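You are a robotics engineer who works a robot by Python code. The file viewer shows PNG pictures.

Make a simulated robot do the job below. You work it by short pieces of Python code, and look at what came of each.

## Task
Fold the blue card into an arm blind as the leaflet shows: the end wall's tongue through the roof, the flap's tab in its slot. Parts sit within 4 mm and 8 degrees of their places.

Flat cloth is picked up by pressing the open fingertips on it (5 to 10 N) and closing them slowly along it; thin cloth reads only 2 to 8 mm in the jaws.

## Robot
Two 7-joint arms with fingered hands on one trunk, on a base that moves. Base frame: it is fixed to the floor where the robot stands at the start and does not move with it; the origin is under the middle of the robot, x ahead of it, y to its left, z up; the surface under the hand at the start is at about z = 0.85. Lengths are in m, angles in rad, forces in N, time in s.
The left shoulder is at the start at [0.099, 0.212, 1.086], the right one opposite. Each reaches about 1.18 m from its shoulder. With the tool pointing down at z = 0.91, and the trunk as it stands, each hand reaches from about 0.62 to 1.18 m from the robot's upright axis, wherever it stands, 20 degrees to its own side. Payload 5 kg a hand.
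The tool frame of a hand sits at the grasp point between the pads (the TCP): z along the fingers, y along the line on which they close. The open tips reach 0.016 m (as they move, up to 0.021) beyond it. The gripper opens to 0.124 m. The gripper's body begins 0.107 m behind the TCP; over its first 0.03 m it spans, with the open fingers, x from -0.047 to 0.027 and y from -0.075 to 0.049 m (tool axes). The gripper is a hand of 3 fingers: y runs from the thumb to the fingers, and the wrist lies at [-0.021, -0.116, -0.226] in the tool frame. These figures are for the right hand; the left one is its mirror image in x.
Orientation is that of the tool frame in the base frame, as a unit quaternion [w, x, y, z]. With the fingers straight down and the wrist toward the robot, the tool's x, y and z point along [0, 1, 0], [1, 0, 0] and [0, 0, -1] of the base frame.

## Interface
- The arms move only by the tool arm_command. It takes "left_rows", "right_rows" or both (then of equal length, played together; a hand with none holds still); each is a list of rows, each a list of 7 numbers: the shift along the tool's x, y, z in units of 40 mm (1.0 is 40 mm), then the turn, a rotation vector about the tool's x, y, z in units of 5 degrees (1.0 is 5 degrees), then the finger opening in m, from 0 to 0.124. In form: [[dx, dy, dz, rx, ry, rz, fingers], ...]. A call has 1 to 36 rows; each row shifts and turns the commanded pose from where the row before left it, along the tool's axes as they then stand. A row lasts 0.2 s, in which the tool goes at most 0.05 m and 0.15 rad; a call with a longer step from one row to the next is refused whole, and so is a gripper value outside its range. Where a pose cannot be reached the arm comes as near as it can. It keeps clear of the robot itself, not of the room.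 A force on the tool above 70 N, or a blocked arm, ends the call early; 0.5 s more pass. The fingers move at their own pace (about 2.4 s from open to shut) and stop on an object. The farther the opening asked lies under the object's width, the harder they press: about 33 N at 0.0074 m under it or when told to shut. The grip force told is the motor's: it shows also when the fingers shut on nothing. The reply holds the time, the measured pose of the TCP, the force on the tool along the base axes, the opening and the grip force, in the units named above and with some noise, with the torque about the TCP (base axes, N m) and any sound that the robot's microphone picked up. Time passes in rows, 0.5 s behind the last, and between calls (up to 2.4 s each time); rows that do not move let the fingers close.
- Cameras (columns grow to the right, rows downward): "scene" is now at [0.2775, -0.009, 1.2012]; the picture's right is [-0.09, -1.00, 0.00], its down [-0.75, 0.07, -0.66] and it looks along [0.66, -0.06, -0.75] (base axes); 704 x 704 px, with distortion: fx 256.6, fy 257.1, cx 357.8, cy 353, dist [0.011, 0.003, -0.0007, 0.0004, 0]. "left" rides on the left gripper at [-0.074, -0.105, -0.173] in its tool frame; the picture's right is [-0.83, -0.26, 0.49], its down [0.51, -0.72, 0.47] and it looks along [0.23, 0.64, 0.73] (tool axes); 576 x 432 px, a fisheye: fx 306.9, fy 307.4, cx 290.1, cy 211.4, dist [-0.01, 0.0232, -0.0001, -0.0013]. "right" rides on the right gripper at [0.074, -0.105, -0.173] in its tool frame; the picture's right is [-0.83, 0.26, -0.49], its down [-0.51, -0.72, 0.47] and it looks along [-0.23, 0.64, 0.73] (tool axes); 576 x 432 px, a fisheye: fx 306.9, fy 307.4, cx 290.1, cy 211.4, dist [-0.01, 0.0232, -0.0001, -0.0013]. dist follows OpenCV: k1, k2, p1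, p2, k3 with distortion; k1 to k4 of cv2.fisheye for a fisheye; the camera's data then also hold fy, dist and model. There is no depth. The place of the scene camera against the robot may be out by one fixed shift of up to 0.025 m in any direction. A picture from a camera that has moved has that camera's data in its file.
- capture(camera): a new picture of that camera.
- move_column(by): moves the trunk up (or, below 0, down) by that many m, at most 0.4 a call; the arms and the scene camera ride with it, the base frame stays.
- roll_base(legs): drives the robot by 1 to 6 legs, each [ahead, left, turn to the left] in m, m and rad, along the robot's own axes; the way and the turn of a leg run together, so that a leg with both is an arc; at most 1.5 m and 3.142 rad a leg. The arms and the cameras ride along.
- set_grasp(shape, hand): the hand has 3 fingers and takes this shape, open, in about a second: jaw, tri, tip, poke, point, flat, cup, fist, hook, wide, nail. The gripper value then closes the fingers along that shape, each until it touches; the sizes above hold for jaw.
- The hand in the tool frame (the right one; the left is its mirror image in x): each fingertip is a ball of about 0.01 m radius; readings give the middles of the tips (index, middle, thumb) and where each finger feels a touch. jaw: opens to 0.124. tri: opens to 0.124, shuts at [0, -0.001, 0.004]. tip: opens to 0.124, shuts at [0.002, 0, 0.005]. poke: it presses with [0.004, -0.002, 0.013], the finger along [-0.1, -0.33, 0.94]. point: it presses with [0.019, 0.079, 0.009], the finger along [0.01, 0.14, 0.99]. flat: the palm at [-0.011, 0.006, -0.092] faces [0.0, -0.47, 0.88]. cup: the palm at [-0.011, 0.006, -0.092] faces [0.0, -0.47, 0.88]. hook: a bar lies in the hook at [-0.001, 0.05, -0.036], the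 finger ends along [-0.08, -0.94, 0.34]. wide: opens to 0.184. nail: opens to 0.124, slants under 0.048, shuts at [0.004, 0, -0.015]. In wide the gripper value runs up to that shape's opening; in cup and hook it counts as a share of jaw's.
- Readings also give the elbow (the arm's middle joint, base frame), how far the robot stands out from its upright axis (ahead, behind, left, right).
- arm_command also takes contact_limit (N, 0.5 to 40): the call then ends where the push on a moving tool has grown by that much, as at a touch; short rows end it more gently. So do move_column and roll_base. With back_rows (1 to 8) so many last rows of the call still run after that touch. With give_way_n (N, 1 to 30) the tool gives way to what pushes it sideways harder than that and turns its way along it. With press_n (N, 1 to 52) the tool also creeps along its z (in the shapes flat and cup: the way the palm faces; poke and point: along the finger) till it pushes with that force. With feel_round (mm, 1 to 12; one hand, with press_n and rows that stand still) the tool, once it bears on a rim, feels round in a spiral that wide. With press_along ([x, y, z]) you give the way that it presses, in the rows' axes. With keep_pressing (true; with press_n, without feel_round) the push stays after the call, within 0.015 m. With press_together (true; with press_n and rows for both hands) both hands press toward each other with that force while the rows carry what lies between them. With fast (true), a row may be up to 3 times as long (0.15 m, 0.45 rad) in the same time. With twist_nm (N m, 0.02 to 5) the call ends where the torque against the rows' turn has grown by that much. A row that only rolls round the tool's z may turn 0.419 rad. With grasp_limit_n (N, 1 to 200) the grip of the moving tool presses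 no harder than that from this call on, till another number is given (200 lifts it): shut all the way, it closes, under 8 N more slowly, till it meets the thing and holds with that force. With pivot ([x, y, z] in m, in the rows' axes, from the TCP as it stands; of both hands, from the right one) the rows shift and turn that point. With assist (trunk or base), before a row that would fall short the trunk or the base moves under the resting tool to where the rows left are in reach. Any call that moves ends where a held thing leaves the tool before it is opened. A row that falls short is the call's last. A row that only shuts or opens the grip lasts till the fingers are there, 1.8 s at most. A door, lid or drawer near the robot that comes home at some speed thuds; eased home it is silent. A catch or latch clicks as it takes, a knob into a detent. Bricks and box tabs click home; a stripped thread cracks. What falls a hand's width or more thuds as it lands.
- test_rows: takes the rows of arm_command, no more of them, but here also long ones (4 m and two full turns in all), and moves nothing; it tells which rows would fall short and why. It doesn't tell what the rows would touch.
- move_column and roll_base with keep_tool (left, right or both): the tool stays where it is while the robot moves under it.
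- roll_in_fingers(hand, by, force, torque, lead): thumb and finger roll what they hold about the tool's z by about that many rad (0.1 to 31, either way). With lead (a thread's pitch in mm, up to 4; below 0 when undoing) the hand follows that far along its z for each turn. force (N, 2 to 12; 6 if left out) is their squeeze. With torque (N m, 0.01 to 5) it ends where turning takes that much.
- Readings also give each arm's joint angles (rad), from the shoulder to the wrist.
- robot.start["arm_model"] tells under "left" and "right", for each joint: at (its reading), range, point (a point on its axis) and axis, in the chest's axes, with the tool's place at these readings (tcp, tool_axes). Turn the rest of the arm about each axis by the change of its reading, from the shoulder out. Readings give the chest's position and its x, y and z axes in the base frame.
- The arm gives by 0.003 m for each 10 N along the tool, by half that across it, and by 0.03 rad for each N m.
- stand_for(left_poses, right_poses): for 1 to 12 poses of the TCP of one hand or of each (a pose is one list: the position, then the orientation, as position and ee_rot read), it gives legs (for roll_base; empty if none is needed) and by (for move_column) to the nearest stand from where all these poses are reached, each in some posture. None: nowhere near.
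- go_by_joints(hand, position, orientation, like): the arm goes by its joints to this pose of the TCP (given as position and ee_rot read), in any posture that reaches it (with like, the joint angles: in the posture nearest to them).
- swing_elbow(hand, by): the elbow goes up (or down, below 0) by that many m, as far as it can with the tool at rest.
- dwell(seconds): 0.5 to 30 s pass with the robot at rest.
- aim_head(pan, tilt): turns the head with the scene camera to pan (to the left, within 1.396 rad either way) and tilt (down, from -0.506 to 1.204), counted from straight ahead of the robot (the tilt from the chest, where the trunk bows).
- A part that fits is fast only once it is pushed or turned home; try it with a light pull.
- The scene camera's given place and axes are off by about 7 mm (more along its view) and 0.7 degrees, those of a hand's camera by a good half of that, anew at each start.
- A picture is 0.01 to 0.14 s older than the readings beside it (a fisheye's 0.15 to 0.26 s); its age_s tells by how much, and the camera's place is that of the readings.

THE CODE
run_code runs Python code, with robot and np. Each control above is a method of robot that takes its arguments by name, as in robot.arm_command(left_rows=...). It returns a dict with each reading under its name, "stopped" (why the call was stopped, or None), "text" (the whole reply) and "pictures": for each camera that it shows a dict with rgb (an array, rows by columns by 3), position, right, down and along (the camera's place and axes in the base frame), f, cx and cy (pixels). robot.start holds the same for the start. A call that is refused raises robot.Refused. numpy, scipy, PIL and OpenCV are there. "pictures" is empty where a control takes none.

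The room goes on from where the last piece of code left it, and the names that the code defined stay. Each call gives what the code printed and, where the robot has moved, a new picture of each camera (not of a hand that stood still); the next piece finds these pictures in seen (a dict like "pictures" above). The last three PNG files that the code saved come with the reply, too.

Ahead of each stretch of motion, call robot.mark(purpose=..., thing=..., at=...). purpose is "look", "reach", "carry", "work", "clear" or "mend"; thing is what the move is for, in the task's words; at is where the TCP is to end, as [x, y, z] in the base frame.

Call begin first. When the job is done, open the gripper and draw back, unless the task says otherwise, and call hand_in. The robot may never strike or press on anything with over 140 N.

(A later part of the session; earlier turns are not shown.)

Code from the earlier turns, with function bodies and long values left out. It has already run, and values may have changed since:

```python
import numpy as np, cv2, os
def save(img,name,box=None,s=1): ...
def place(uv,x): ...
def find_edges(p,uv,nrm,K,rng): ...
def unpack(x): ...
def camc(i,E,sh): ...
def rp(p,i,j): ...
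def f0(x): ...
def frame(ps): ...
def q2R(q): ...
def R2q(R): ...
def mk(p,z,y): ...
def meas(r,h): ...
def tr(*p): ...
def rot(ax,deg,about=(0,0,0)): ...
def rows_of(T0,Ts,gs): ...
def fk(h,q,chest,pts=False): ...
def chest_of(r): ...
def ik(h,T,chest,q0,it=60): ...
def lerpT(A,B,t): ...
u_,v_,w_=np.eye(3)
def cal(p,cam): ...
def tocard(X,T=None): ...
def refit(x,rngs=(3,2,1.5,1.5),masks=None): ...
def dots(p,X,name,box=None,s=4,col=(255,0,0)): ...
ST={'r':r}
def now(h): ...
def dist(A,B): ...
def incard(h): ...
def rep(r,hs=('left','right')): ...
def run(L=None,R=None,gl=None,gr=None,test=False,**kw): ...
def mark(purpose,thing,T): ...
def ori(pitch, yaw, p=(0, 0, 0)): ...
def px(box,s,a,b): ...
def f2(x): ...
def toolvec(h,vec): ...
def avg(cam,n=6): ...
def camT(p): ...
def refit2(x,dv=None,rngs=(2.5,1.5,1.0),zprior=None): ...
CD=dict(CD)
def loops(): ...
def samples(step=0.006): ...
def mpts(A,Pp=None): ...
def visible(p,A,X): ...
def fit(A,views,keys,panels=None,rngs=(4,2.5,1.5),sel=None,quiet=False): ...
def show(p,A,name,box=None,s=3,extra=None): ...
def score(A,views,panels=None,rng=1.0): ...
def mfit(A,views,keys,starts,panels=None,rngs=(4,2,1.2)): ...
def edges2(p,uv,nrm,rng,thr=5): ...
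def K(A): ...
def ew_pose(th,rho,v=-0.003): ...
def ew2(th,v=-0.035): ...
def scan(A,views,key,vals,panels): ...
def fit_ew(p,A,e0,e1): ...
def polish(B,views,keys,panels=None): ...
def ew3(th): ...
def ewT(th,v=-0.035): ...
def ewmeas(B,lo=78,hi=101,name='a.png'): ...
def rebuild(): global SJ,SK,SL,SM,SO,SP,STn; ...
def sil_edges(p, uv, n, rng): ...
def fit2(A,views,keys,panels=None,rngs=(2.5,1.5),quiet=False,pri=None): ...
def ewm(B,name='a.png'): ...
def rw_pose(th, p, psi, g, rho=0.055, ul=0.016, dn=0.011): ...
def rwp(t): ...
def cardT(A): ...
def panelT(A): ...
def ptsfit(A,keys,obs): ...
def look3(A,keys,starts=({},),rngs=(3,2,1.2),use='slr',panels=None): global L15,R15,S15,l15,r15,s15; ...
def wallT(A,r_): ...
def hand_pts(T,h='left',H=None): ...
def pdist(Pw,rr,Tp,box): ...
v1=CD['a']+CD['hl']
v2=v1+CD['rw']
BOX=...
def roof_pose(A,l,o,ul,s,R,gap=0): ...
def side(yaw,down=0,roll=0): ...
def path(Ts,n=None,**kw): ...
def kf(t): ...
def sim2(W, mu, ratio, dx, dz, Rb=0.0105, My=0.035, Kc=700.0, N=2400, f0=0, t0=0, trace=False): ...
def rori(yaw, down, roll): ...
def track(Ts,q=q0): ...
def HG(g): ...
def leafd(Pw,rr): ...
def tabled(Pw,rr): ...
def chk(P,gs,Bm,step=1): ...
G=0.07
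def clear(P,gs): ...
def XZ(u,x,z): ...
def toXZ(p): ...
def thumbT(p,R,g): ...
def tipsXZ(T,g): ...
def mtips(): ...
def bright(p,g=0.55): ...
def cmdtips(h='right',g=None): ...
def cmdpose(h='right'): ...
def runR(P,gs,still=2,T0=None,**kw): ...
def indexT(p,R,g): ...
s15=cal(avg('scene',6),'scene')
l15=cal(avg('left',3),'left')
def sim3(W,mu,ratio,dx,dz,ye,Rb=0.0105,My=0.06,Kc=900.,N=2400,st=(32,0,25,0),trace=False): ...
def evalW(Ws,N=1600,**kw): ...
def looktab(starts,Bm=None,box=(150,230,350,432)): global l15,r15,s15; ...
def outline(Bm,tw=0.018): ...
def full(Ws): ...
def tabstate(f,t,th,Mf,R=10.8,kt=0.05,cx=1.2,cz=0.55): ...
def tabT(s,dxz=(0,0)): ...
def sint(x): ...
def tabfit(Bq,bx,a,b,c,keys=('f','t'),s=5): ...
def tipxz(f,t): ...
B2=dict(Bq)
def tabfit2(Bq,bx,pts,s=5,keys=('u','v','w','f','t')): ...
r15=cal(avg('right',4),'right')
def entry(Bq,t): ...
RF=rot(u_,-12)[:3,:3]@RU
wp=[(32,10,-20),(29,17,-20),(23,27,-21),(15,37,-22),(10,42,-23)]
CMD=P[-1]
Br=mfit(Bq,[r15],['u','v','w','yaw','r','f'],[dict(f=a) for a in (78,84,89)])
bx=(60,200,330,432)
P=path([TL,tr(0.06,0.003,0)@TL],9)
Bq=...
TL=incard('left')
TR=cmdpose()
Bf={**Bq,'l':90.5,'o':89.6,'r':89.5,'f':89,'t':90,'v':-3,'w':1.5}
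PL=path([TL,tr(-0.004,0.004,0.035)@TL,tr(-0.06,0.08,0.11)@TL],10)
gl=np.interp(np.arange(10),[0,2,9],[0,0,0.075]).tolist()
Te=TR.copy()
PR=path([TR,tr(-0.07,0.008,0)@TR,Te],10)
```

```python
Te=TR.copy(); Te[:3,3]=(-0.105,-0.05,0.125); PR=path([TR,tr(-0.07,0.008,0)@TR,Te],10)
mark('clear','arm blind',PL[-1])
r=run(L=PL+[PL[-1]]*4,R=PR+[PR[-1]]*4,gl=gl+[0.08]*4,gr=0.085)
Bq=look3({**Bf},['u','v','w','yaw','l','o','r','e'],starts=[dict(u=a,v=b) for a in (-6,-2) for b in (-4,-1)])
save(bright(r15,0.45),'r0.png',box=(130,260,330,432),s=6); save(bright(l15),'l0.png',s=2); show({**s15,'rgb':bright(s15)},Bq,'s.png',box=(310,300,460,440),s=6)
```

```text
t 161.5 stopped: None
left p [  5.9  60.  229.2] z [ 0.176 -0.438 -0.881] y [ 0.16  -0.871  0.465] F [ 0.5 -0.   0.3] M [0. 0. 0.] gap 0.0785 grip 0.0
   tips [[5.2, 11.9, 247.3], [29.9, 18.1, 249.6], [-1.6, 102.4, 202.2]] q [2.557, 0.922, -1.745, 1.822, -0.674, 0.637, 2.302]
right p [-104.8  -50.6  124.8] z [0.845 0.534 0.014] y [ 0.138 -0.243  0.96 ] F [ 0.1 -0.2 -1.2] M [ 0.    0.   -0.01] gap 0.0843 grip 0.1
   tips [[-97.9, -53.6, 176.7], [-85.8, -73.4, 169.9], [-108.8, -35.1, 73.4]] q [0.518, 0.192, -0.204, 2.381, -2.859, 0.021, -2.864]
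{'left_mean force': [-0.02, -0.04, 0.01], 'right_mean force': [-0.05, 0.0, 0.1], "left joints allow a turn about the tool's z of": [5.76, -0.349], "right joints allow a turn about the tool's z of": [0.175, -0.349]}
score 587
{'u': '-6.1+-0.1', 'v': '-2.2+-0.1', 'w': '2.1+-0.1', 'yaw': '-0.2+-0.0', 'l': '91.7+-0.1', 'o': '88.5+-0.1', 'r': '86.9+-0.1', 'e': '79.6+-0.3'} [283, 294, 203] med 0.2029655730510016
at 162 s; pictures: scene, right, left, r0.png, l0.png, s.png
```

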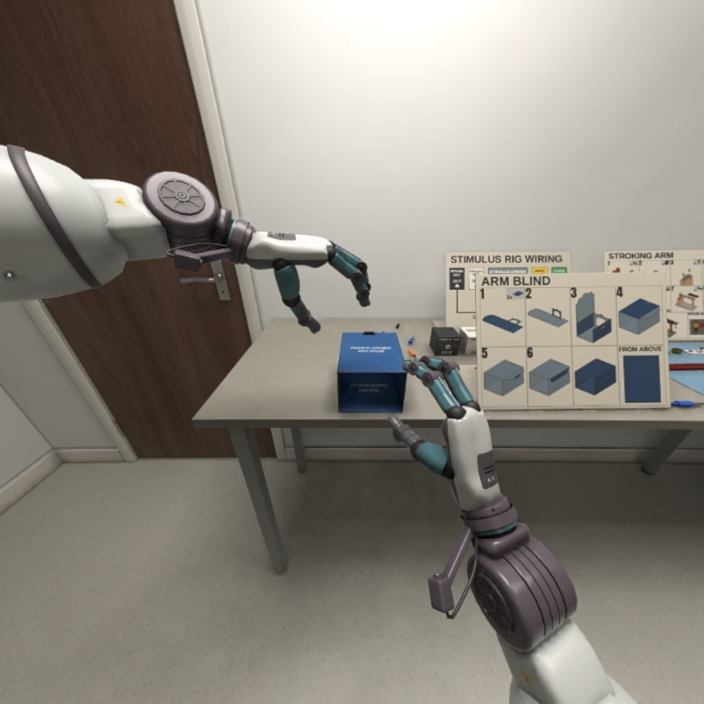

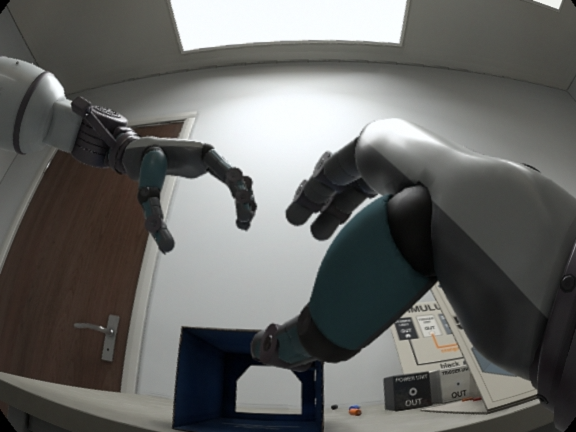

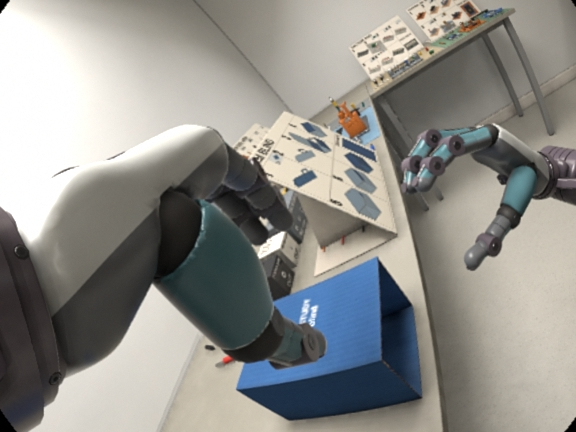

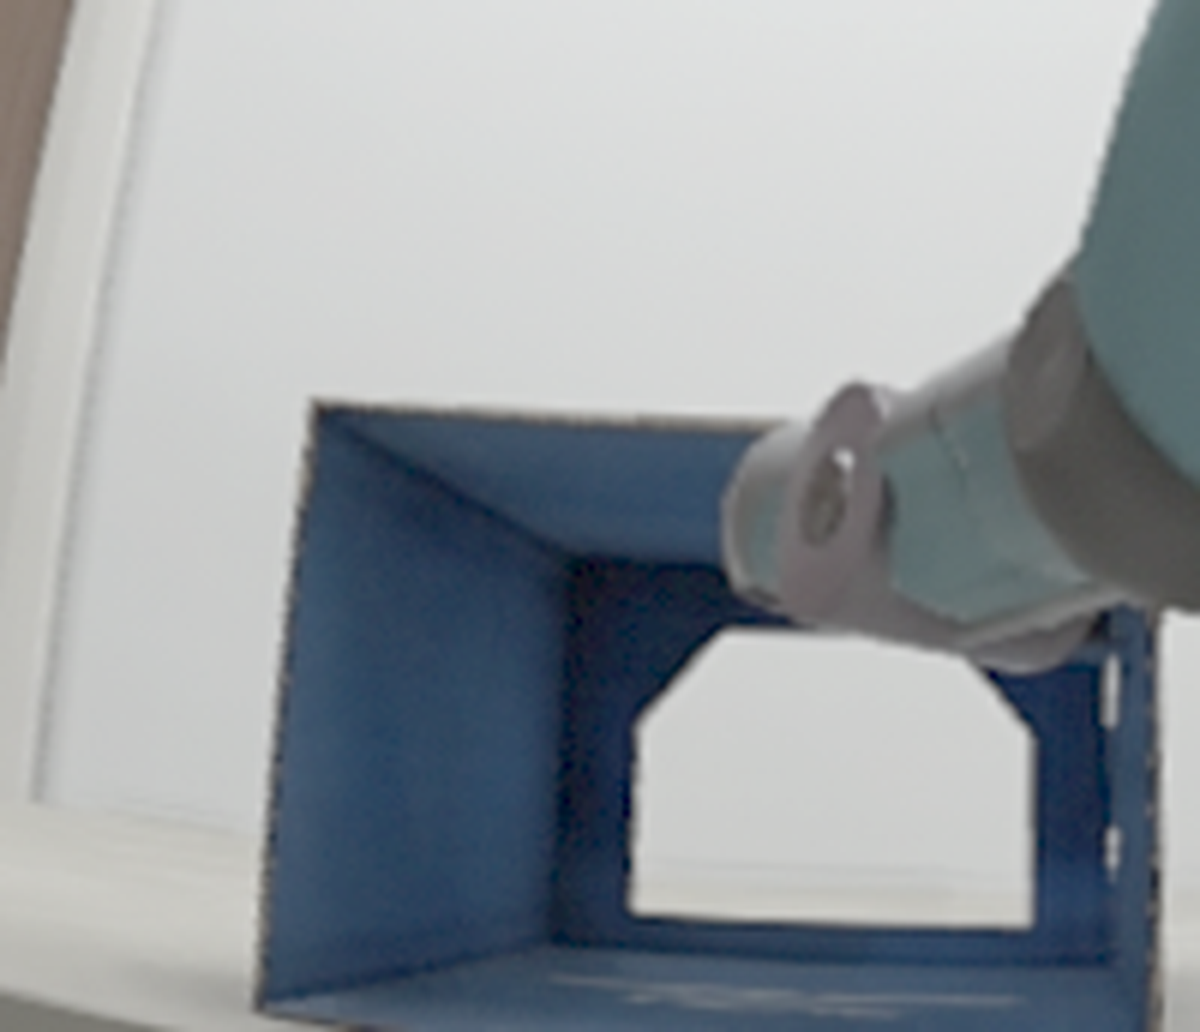

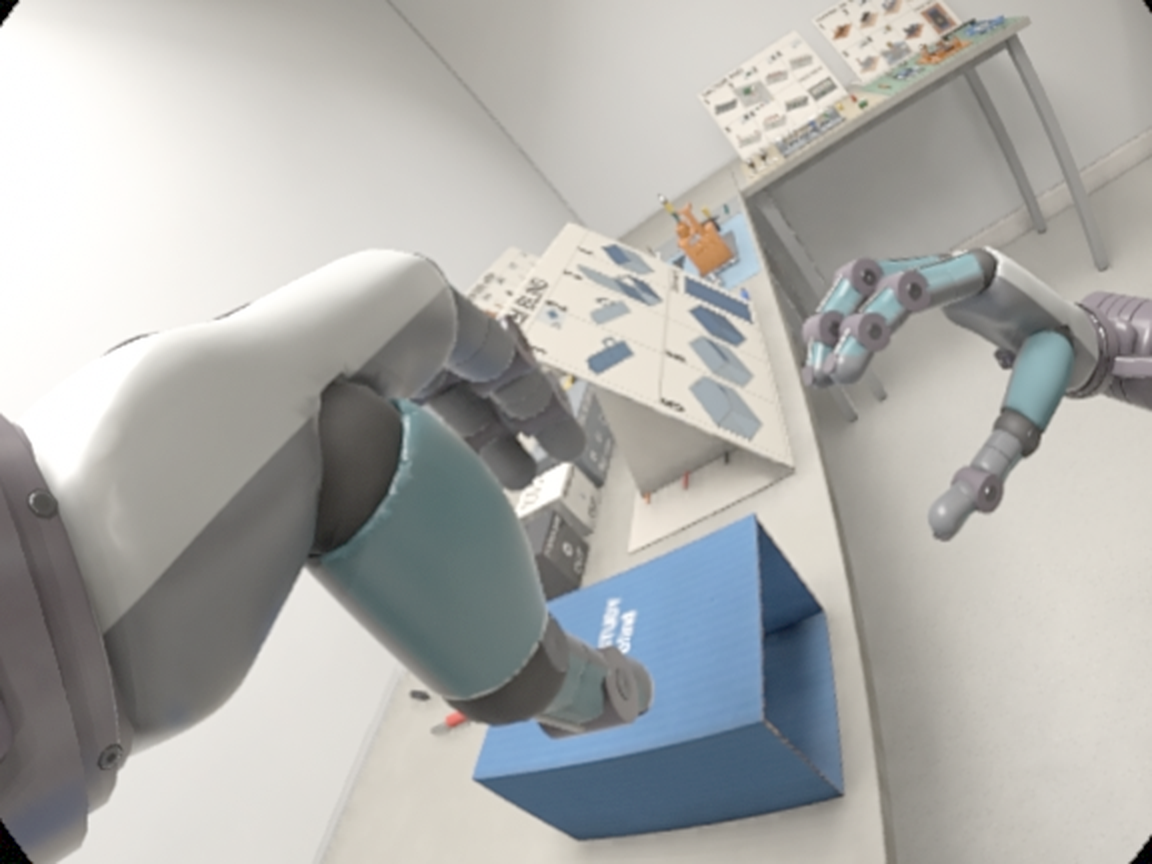

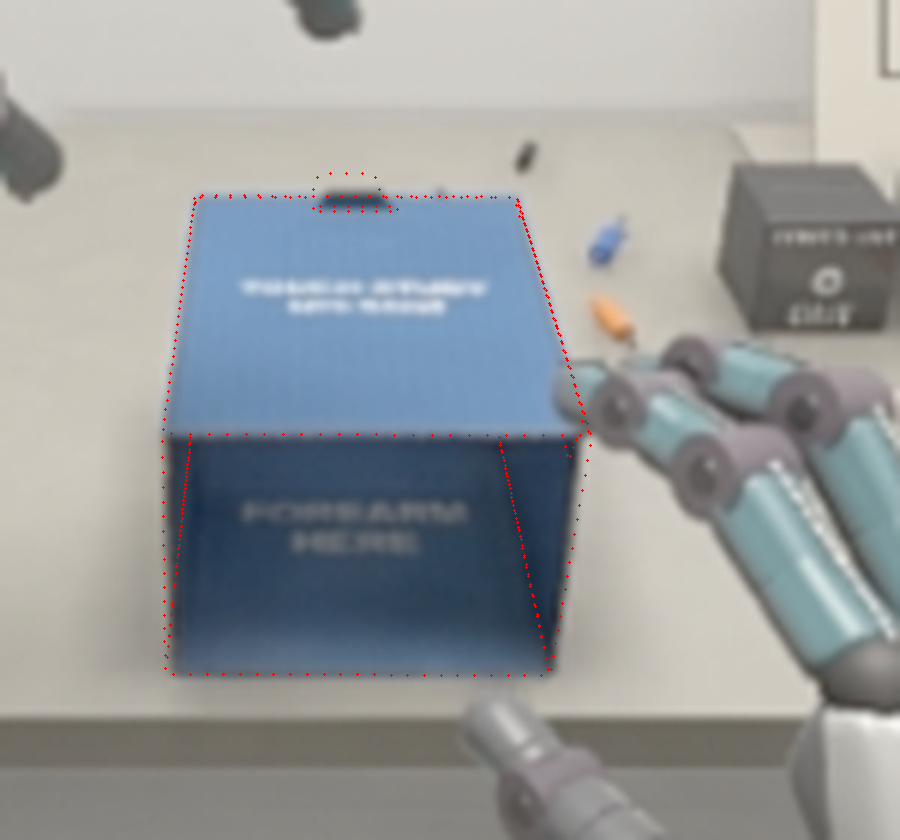

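```python
sb=(310,300,460,440); rb=(130,260,330,432); lb=(0,0,576,432); a=CD['a']
obs=[(s15,'b',(0,a),px(sb,6,172,674)),(s15,'b',(0,-a),px(sb,6,552,675)),(s15,'o',(0,v1),px(sb,6,167,436)),(s15,'o',(CD['D'],v1),px(sb,6,196,196)),(s15,'o',(CD['D'],v2),px(sb,6,519,198)),(s15,'r',(0,-a-CD['hr']),px(sb,6,579,440)),
(s15,'e',(CD['De']+CD['he']+CD['tgh'],0),px(sb,6,352,193)),
(r15,'o',(0,v1),px(rb,6,314,402)),(r15,'b',(0,a),px(rb,6,258,1008)),(r15,'r',(0,-a-0.06),px(rb,6,1152,660)),(r15,'e',(CD['De']+CD['wb'],CD['ww']),px(rb,6,630,912)),(r15,'e',(CD['De']+CD['wb'],-CD['ww']),px(rb,6,1033,928)),
(l15,'o',(0,v1),px(lb,2,764,721)),(l15,'o',(0,v2),px(lb,2,755,516)),(l15,'b',(0,a),px(lb,2,843,795)),(l15,'b',(0,-a),px(lb,2,823,608)),(l15,'o',(CD['D'],v1),px(lb,2,474,777))]
Bz=ptsfit({**Bq,'e':90,'r':90},['u','v','w','yaw','l','o','r','e'],[o for i,o in enumerate(obs) if i!=9])
show({**s15,'rgb':bright(s15)},Bz,'s.png',box=sb,s=6); show({**r15,'rgb':bright(r15,0.45)},Bz,'r.png',box=rb,s=6)
rr=cal(avg('right',12),'right'); save(bright(rr,0.35),'r0.png',box=(290,350,335,395),s=20)
```

```text
{'u': -5.1, 'v': -5.0, 'w': 0.8, 'yaw': -0.4, 'l': 90.2, 'o': 90.4, 'r': 90.4, 'e': 91.9} 1.4
at 162 s; pictures: s.png, r.png, r0.png
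```

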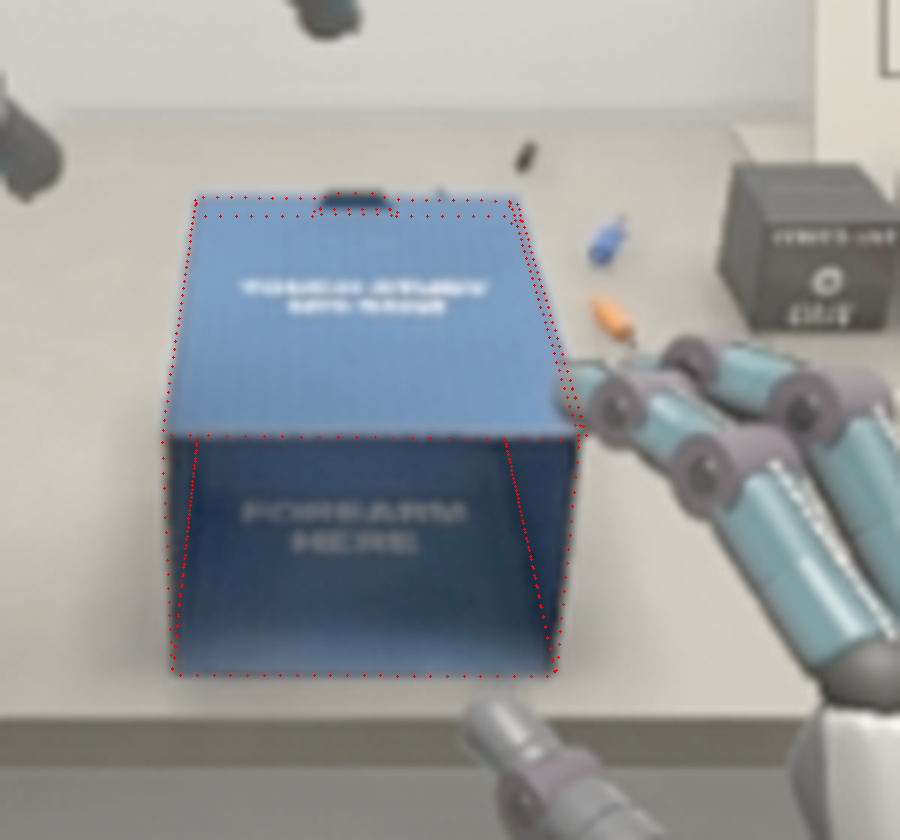

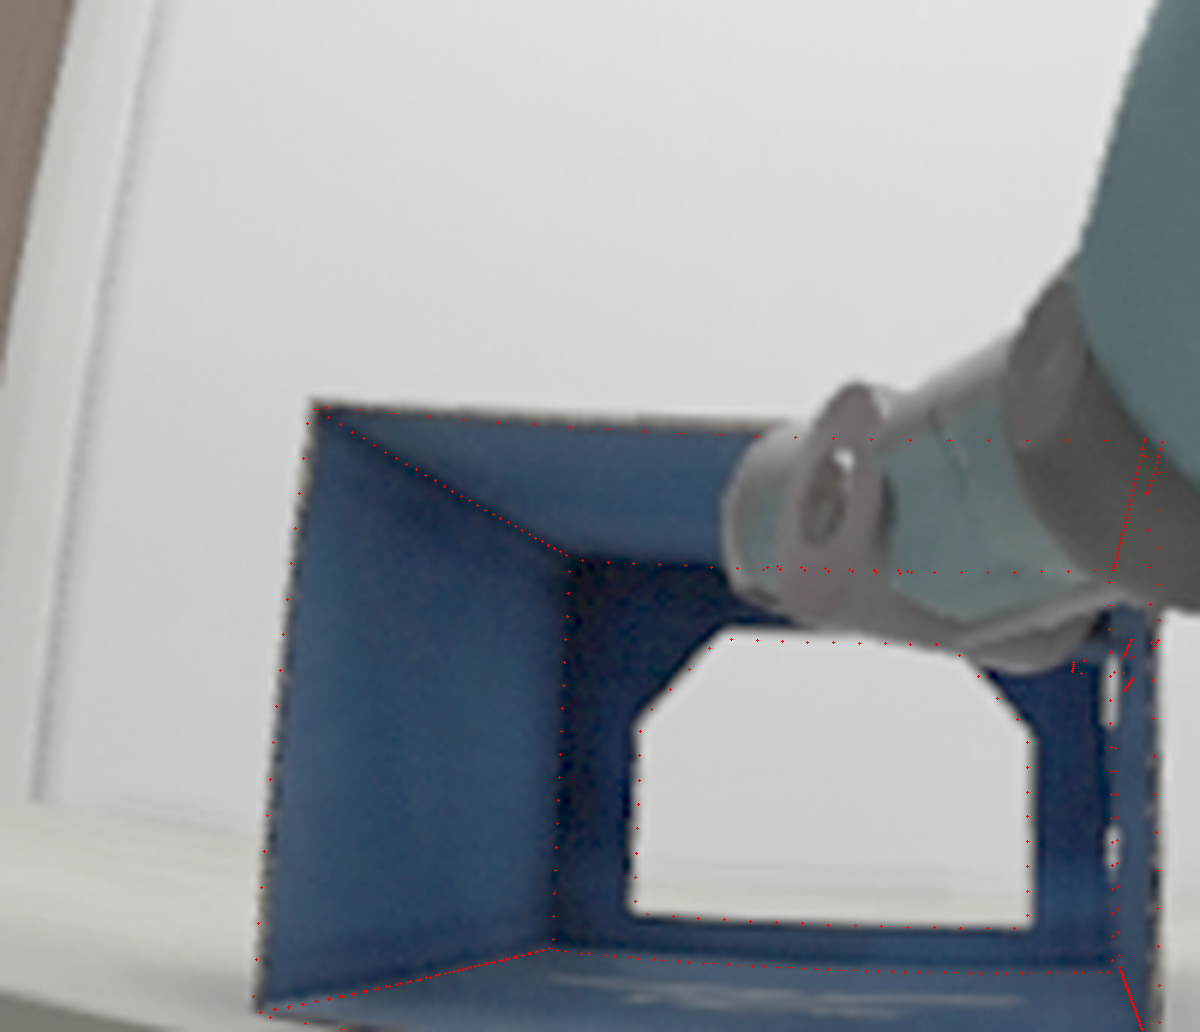

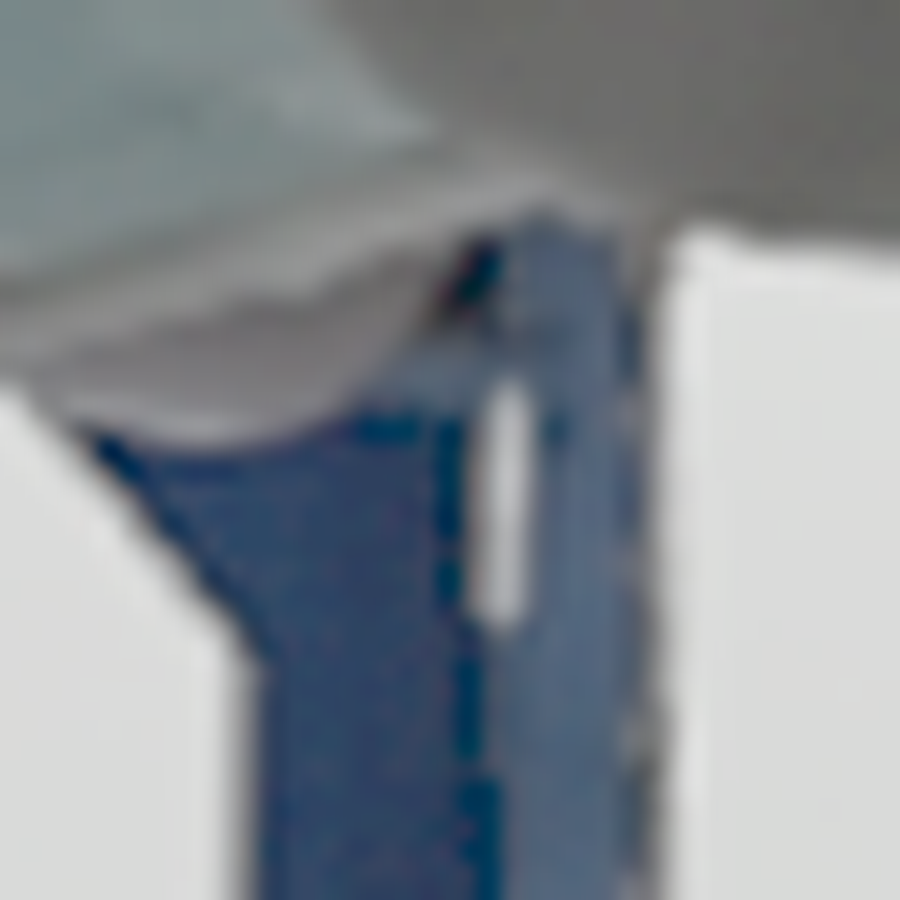

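```python
sA,rA=s15,r15
r=robot.dwell(seconds=6); ST['r']=r; print(r.get('heard'))
s15=cal(avg('scene',6),'scene'); r15=cal(avg('right',4),'right')
print(np.abs(s15['f32'][330:415,335:400]-sA['f32'][330:415,335:400]).mean(), np.abs(r15['f32'][320:432,170:330]-rA['f32'][320:432,170:330]).mean())
show({**s15,'rgb':bright(s15)},Bz,'s.png',box=sb,s=6); show({**r15,'rgb':bright(r15,0.45)},Bz,'r.png',box=rb,s=6)
```

```text
None
0.44486678 1.4159614
at 168 s; pictures: scene, s.png, r.png
```

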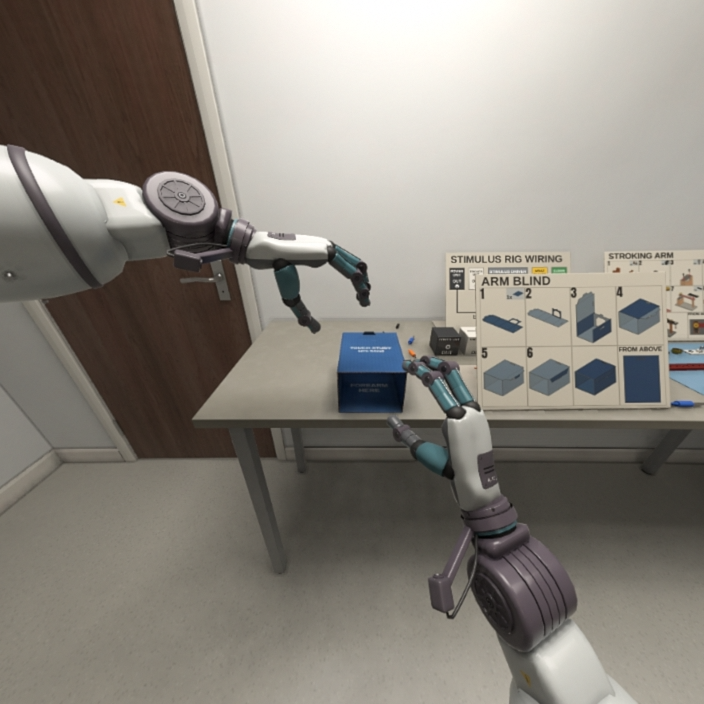

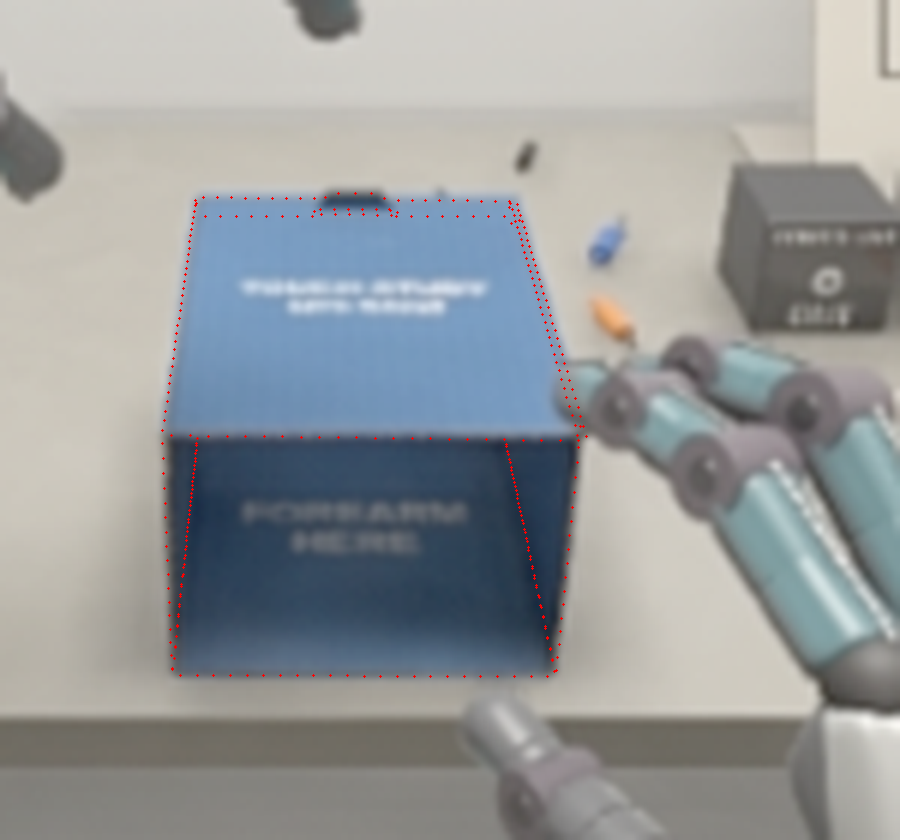

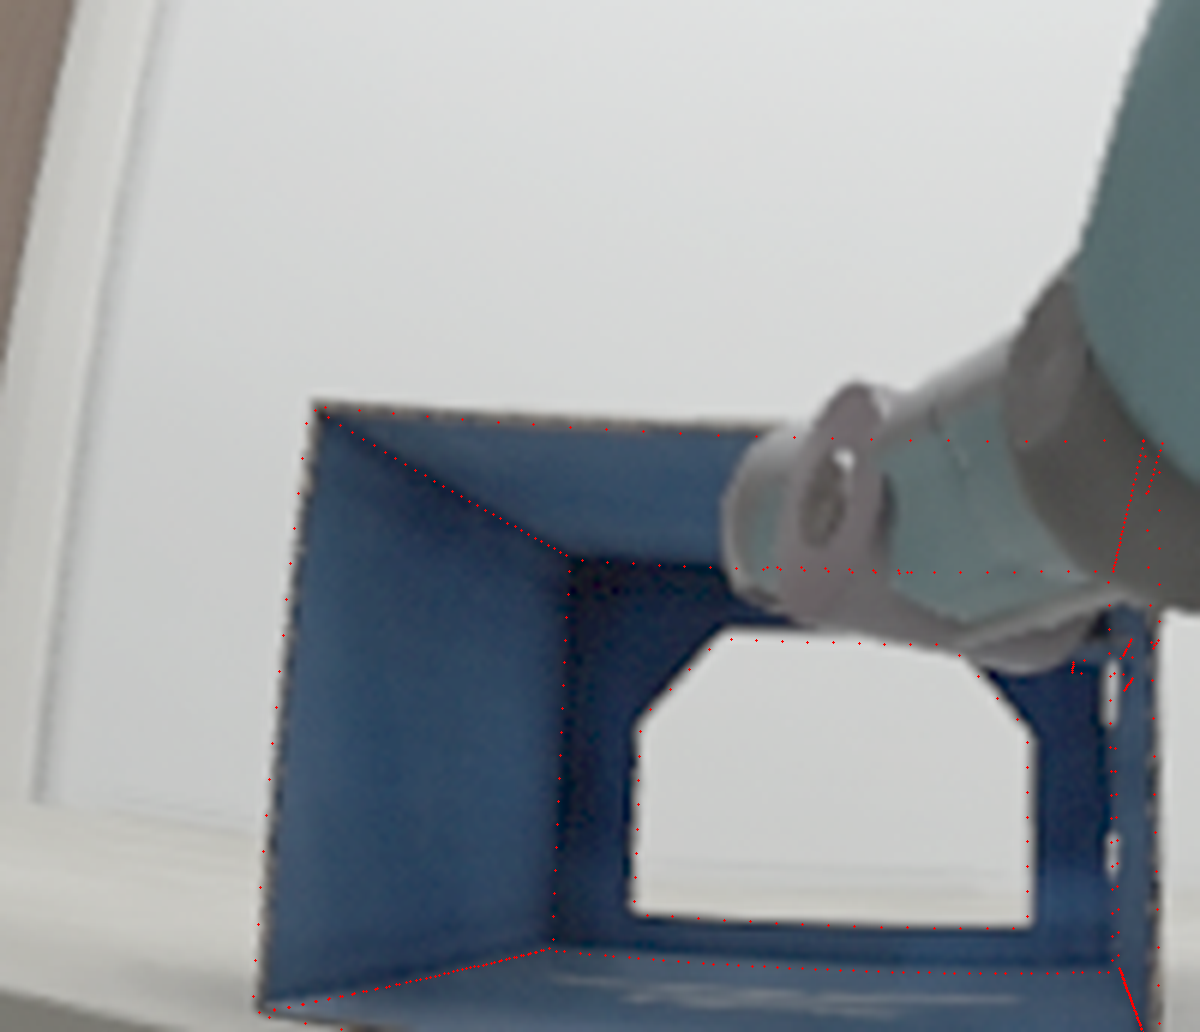

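Request:
hand_in()

```text
Handed in.
```

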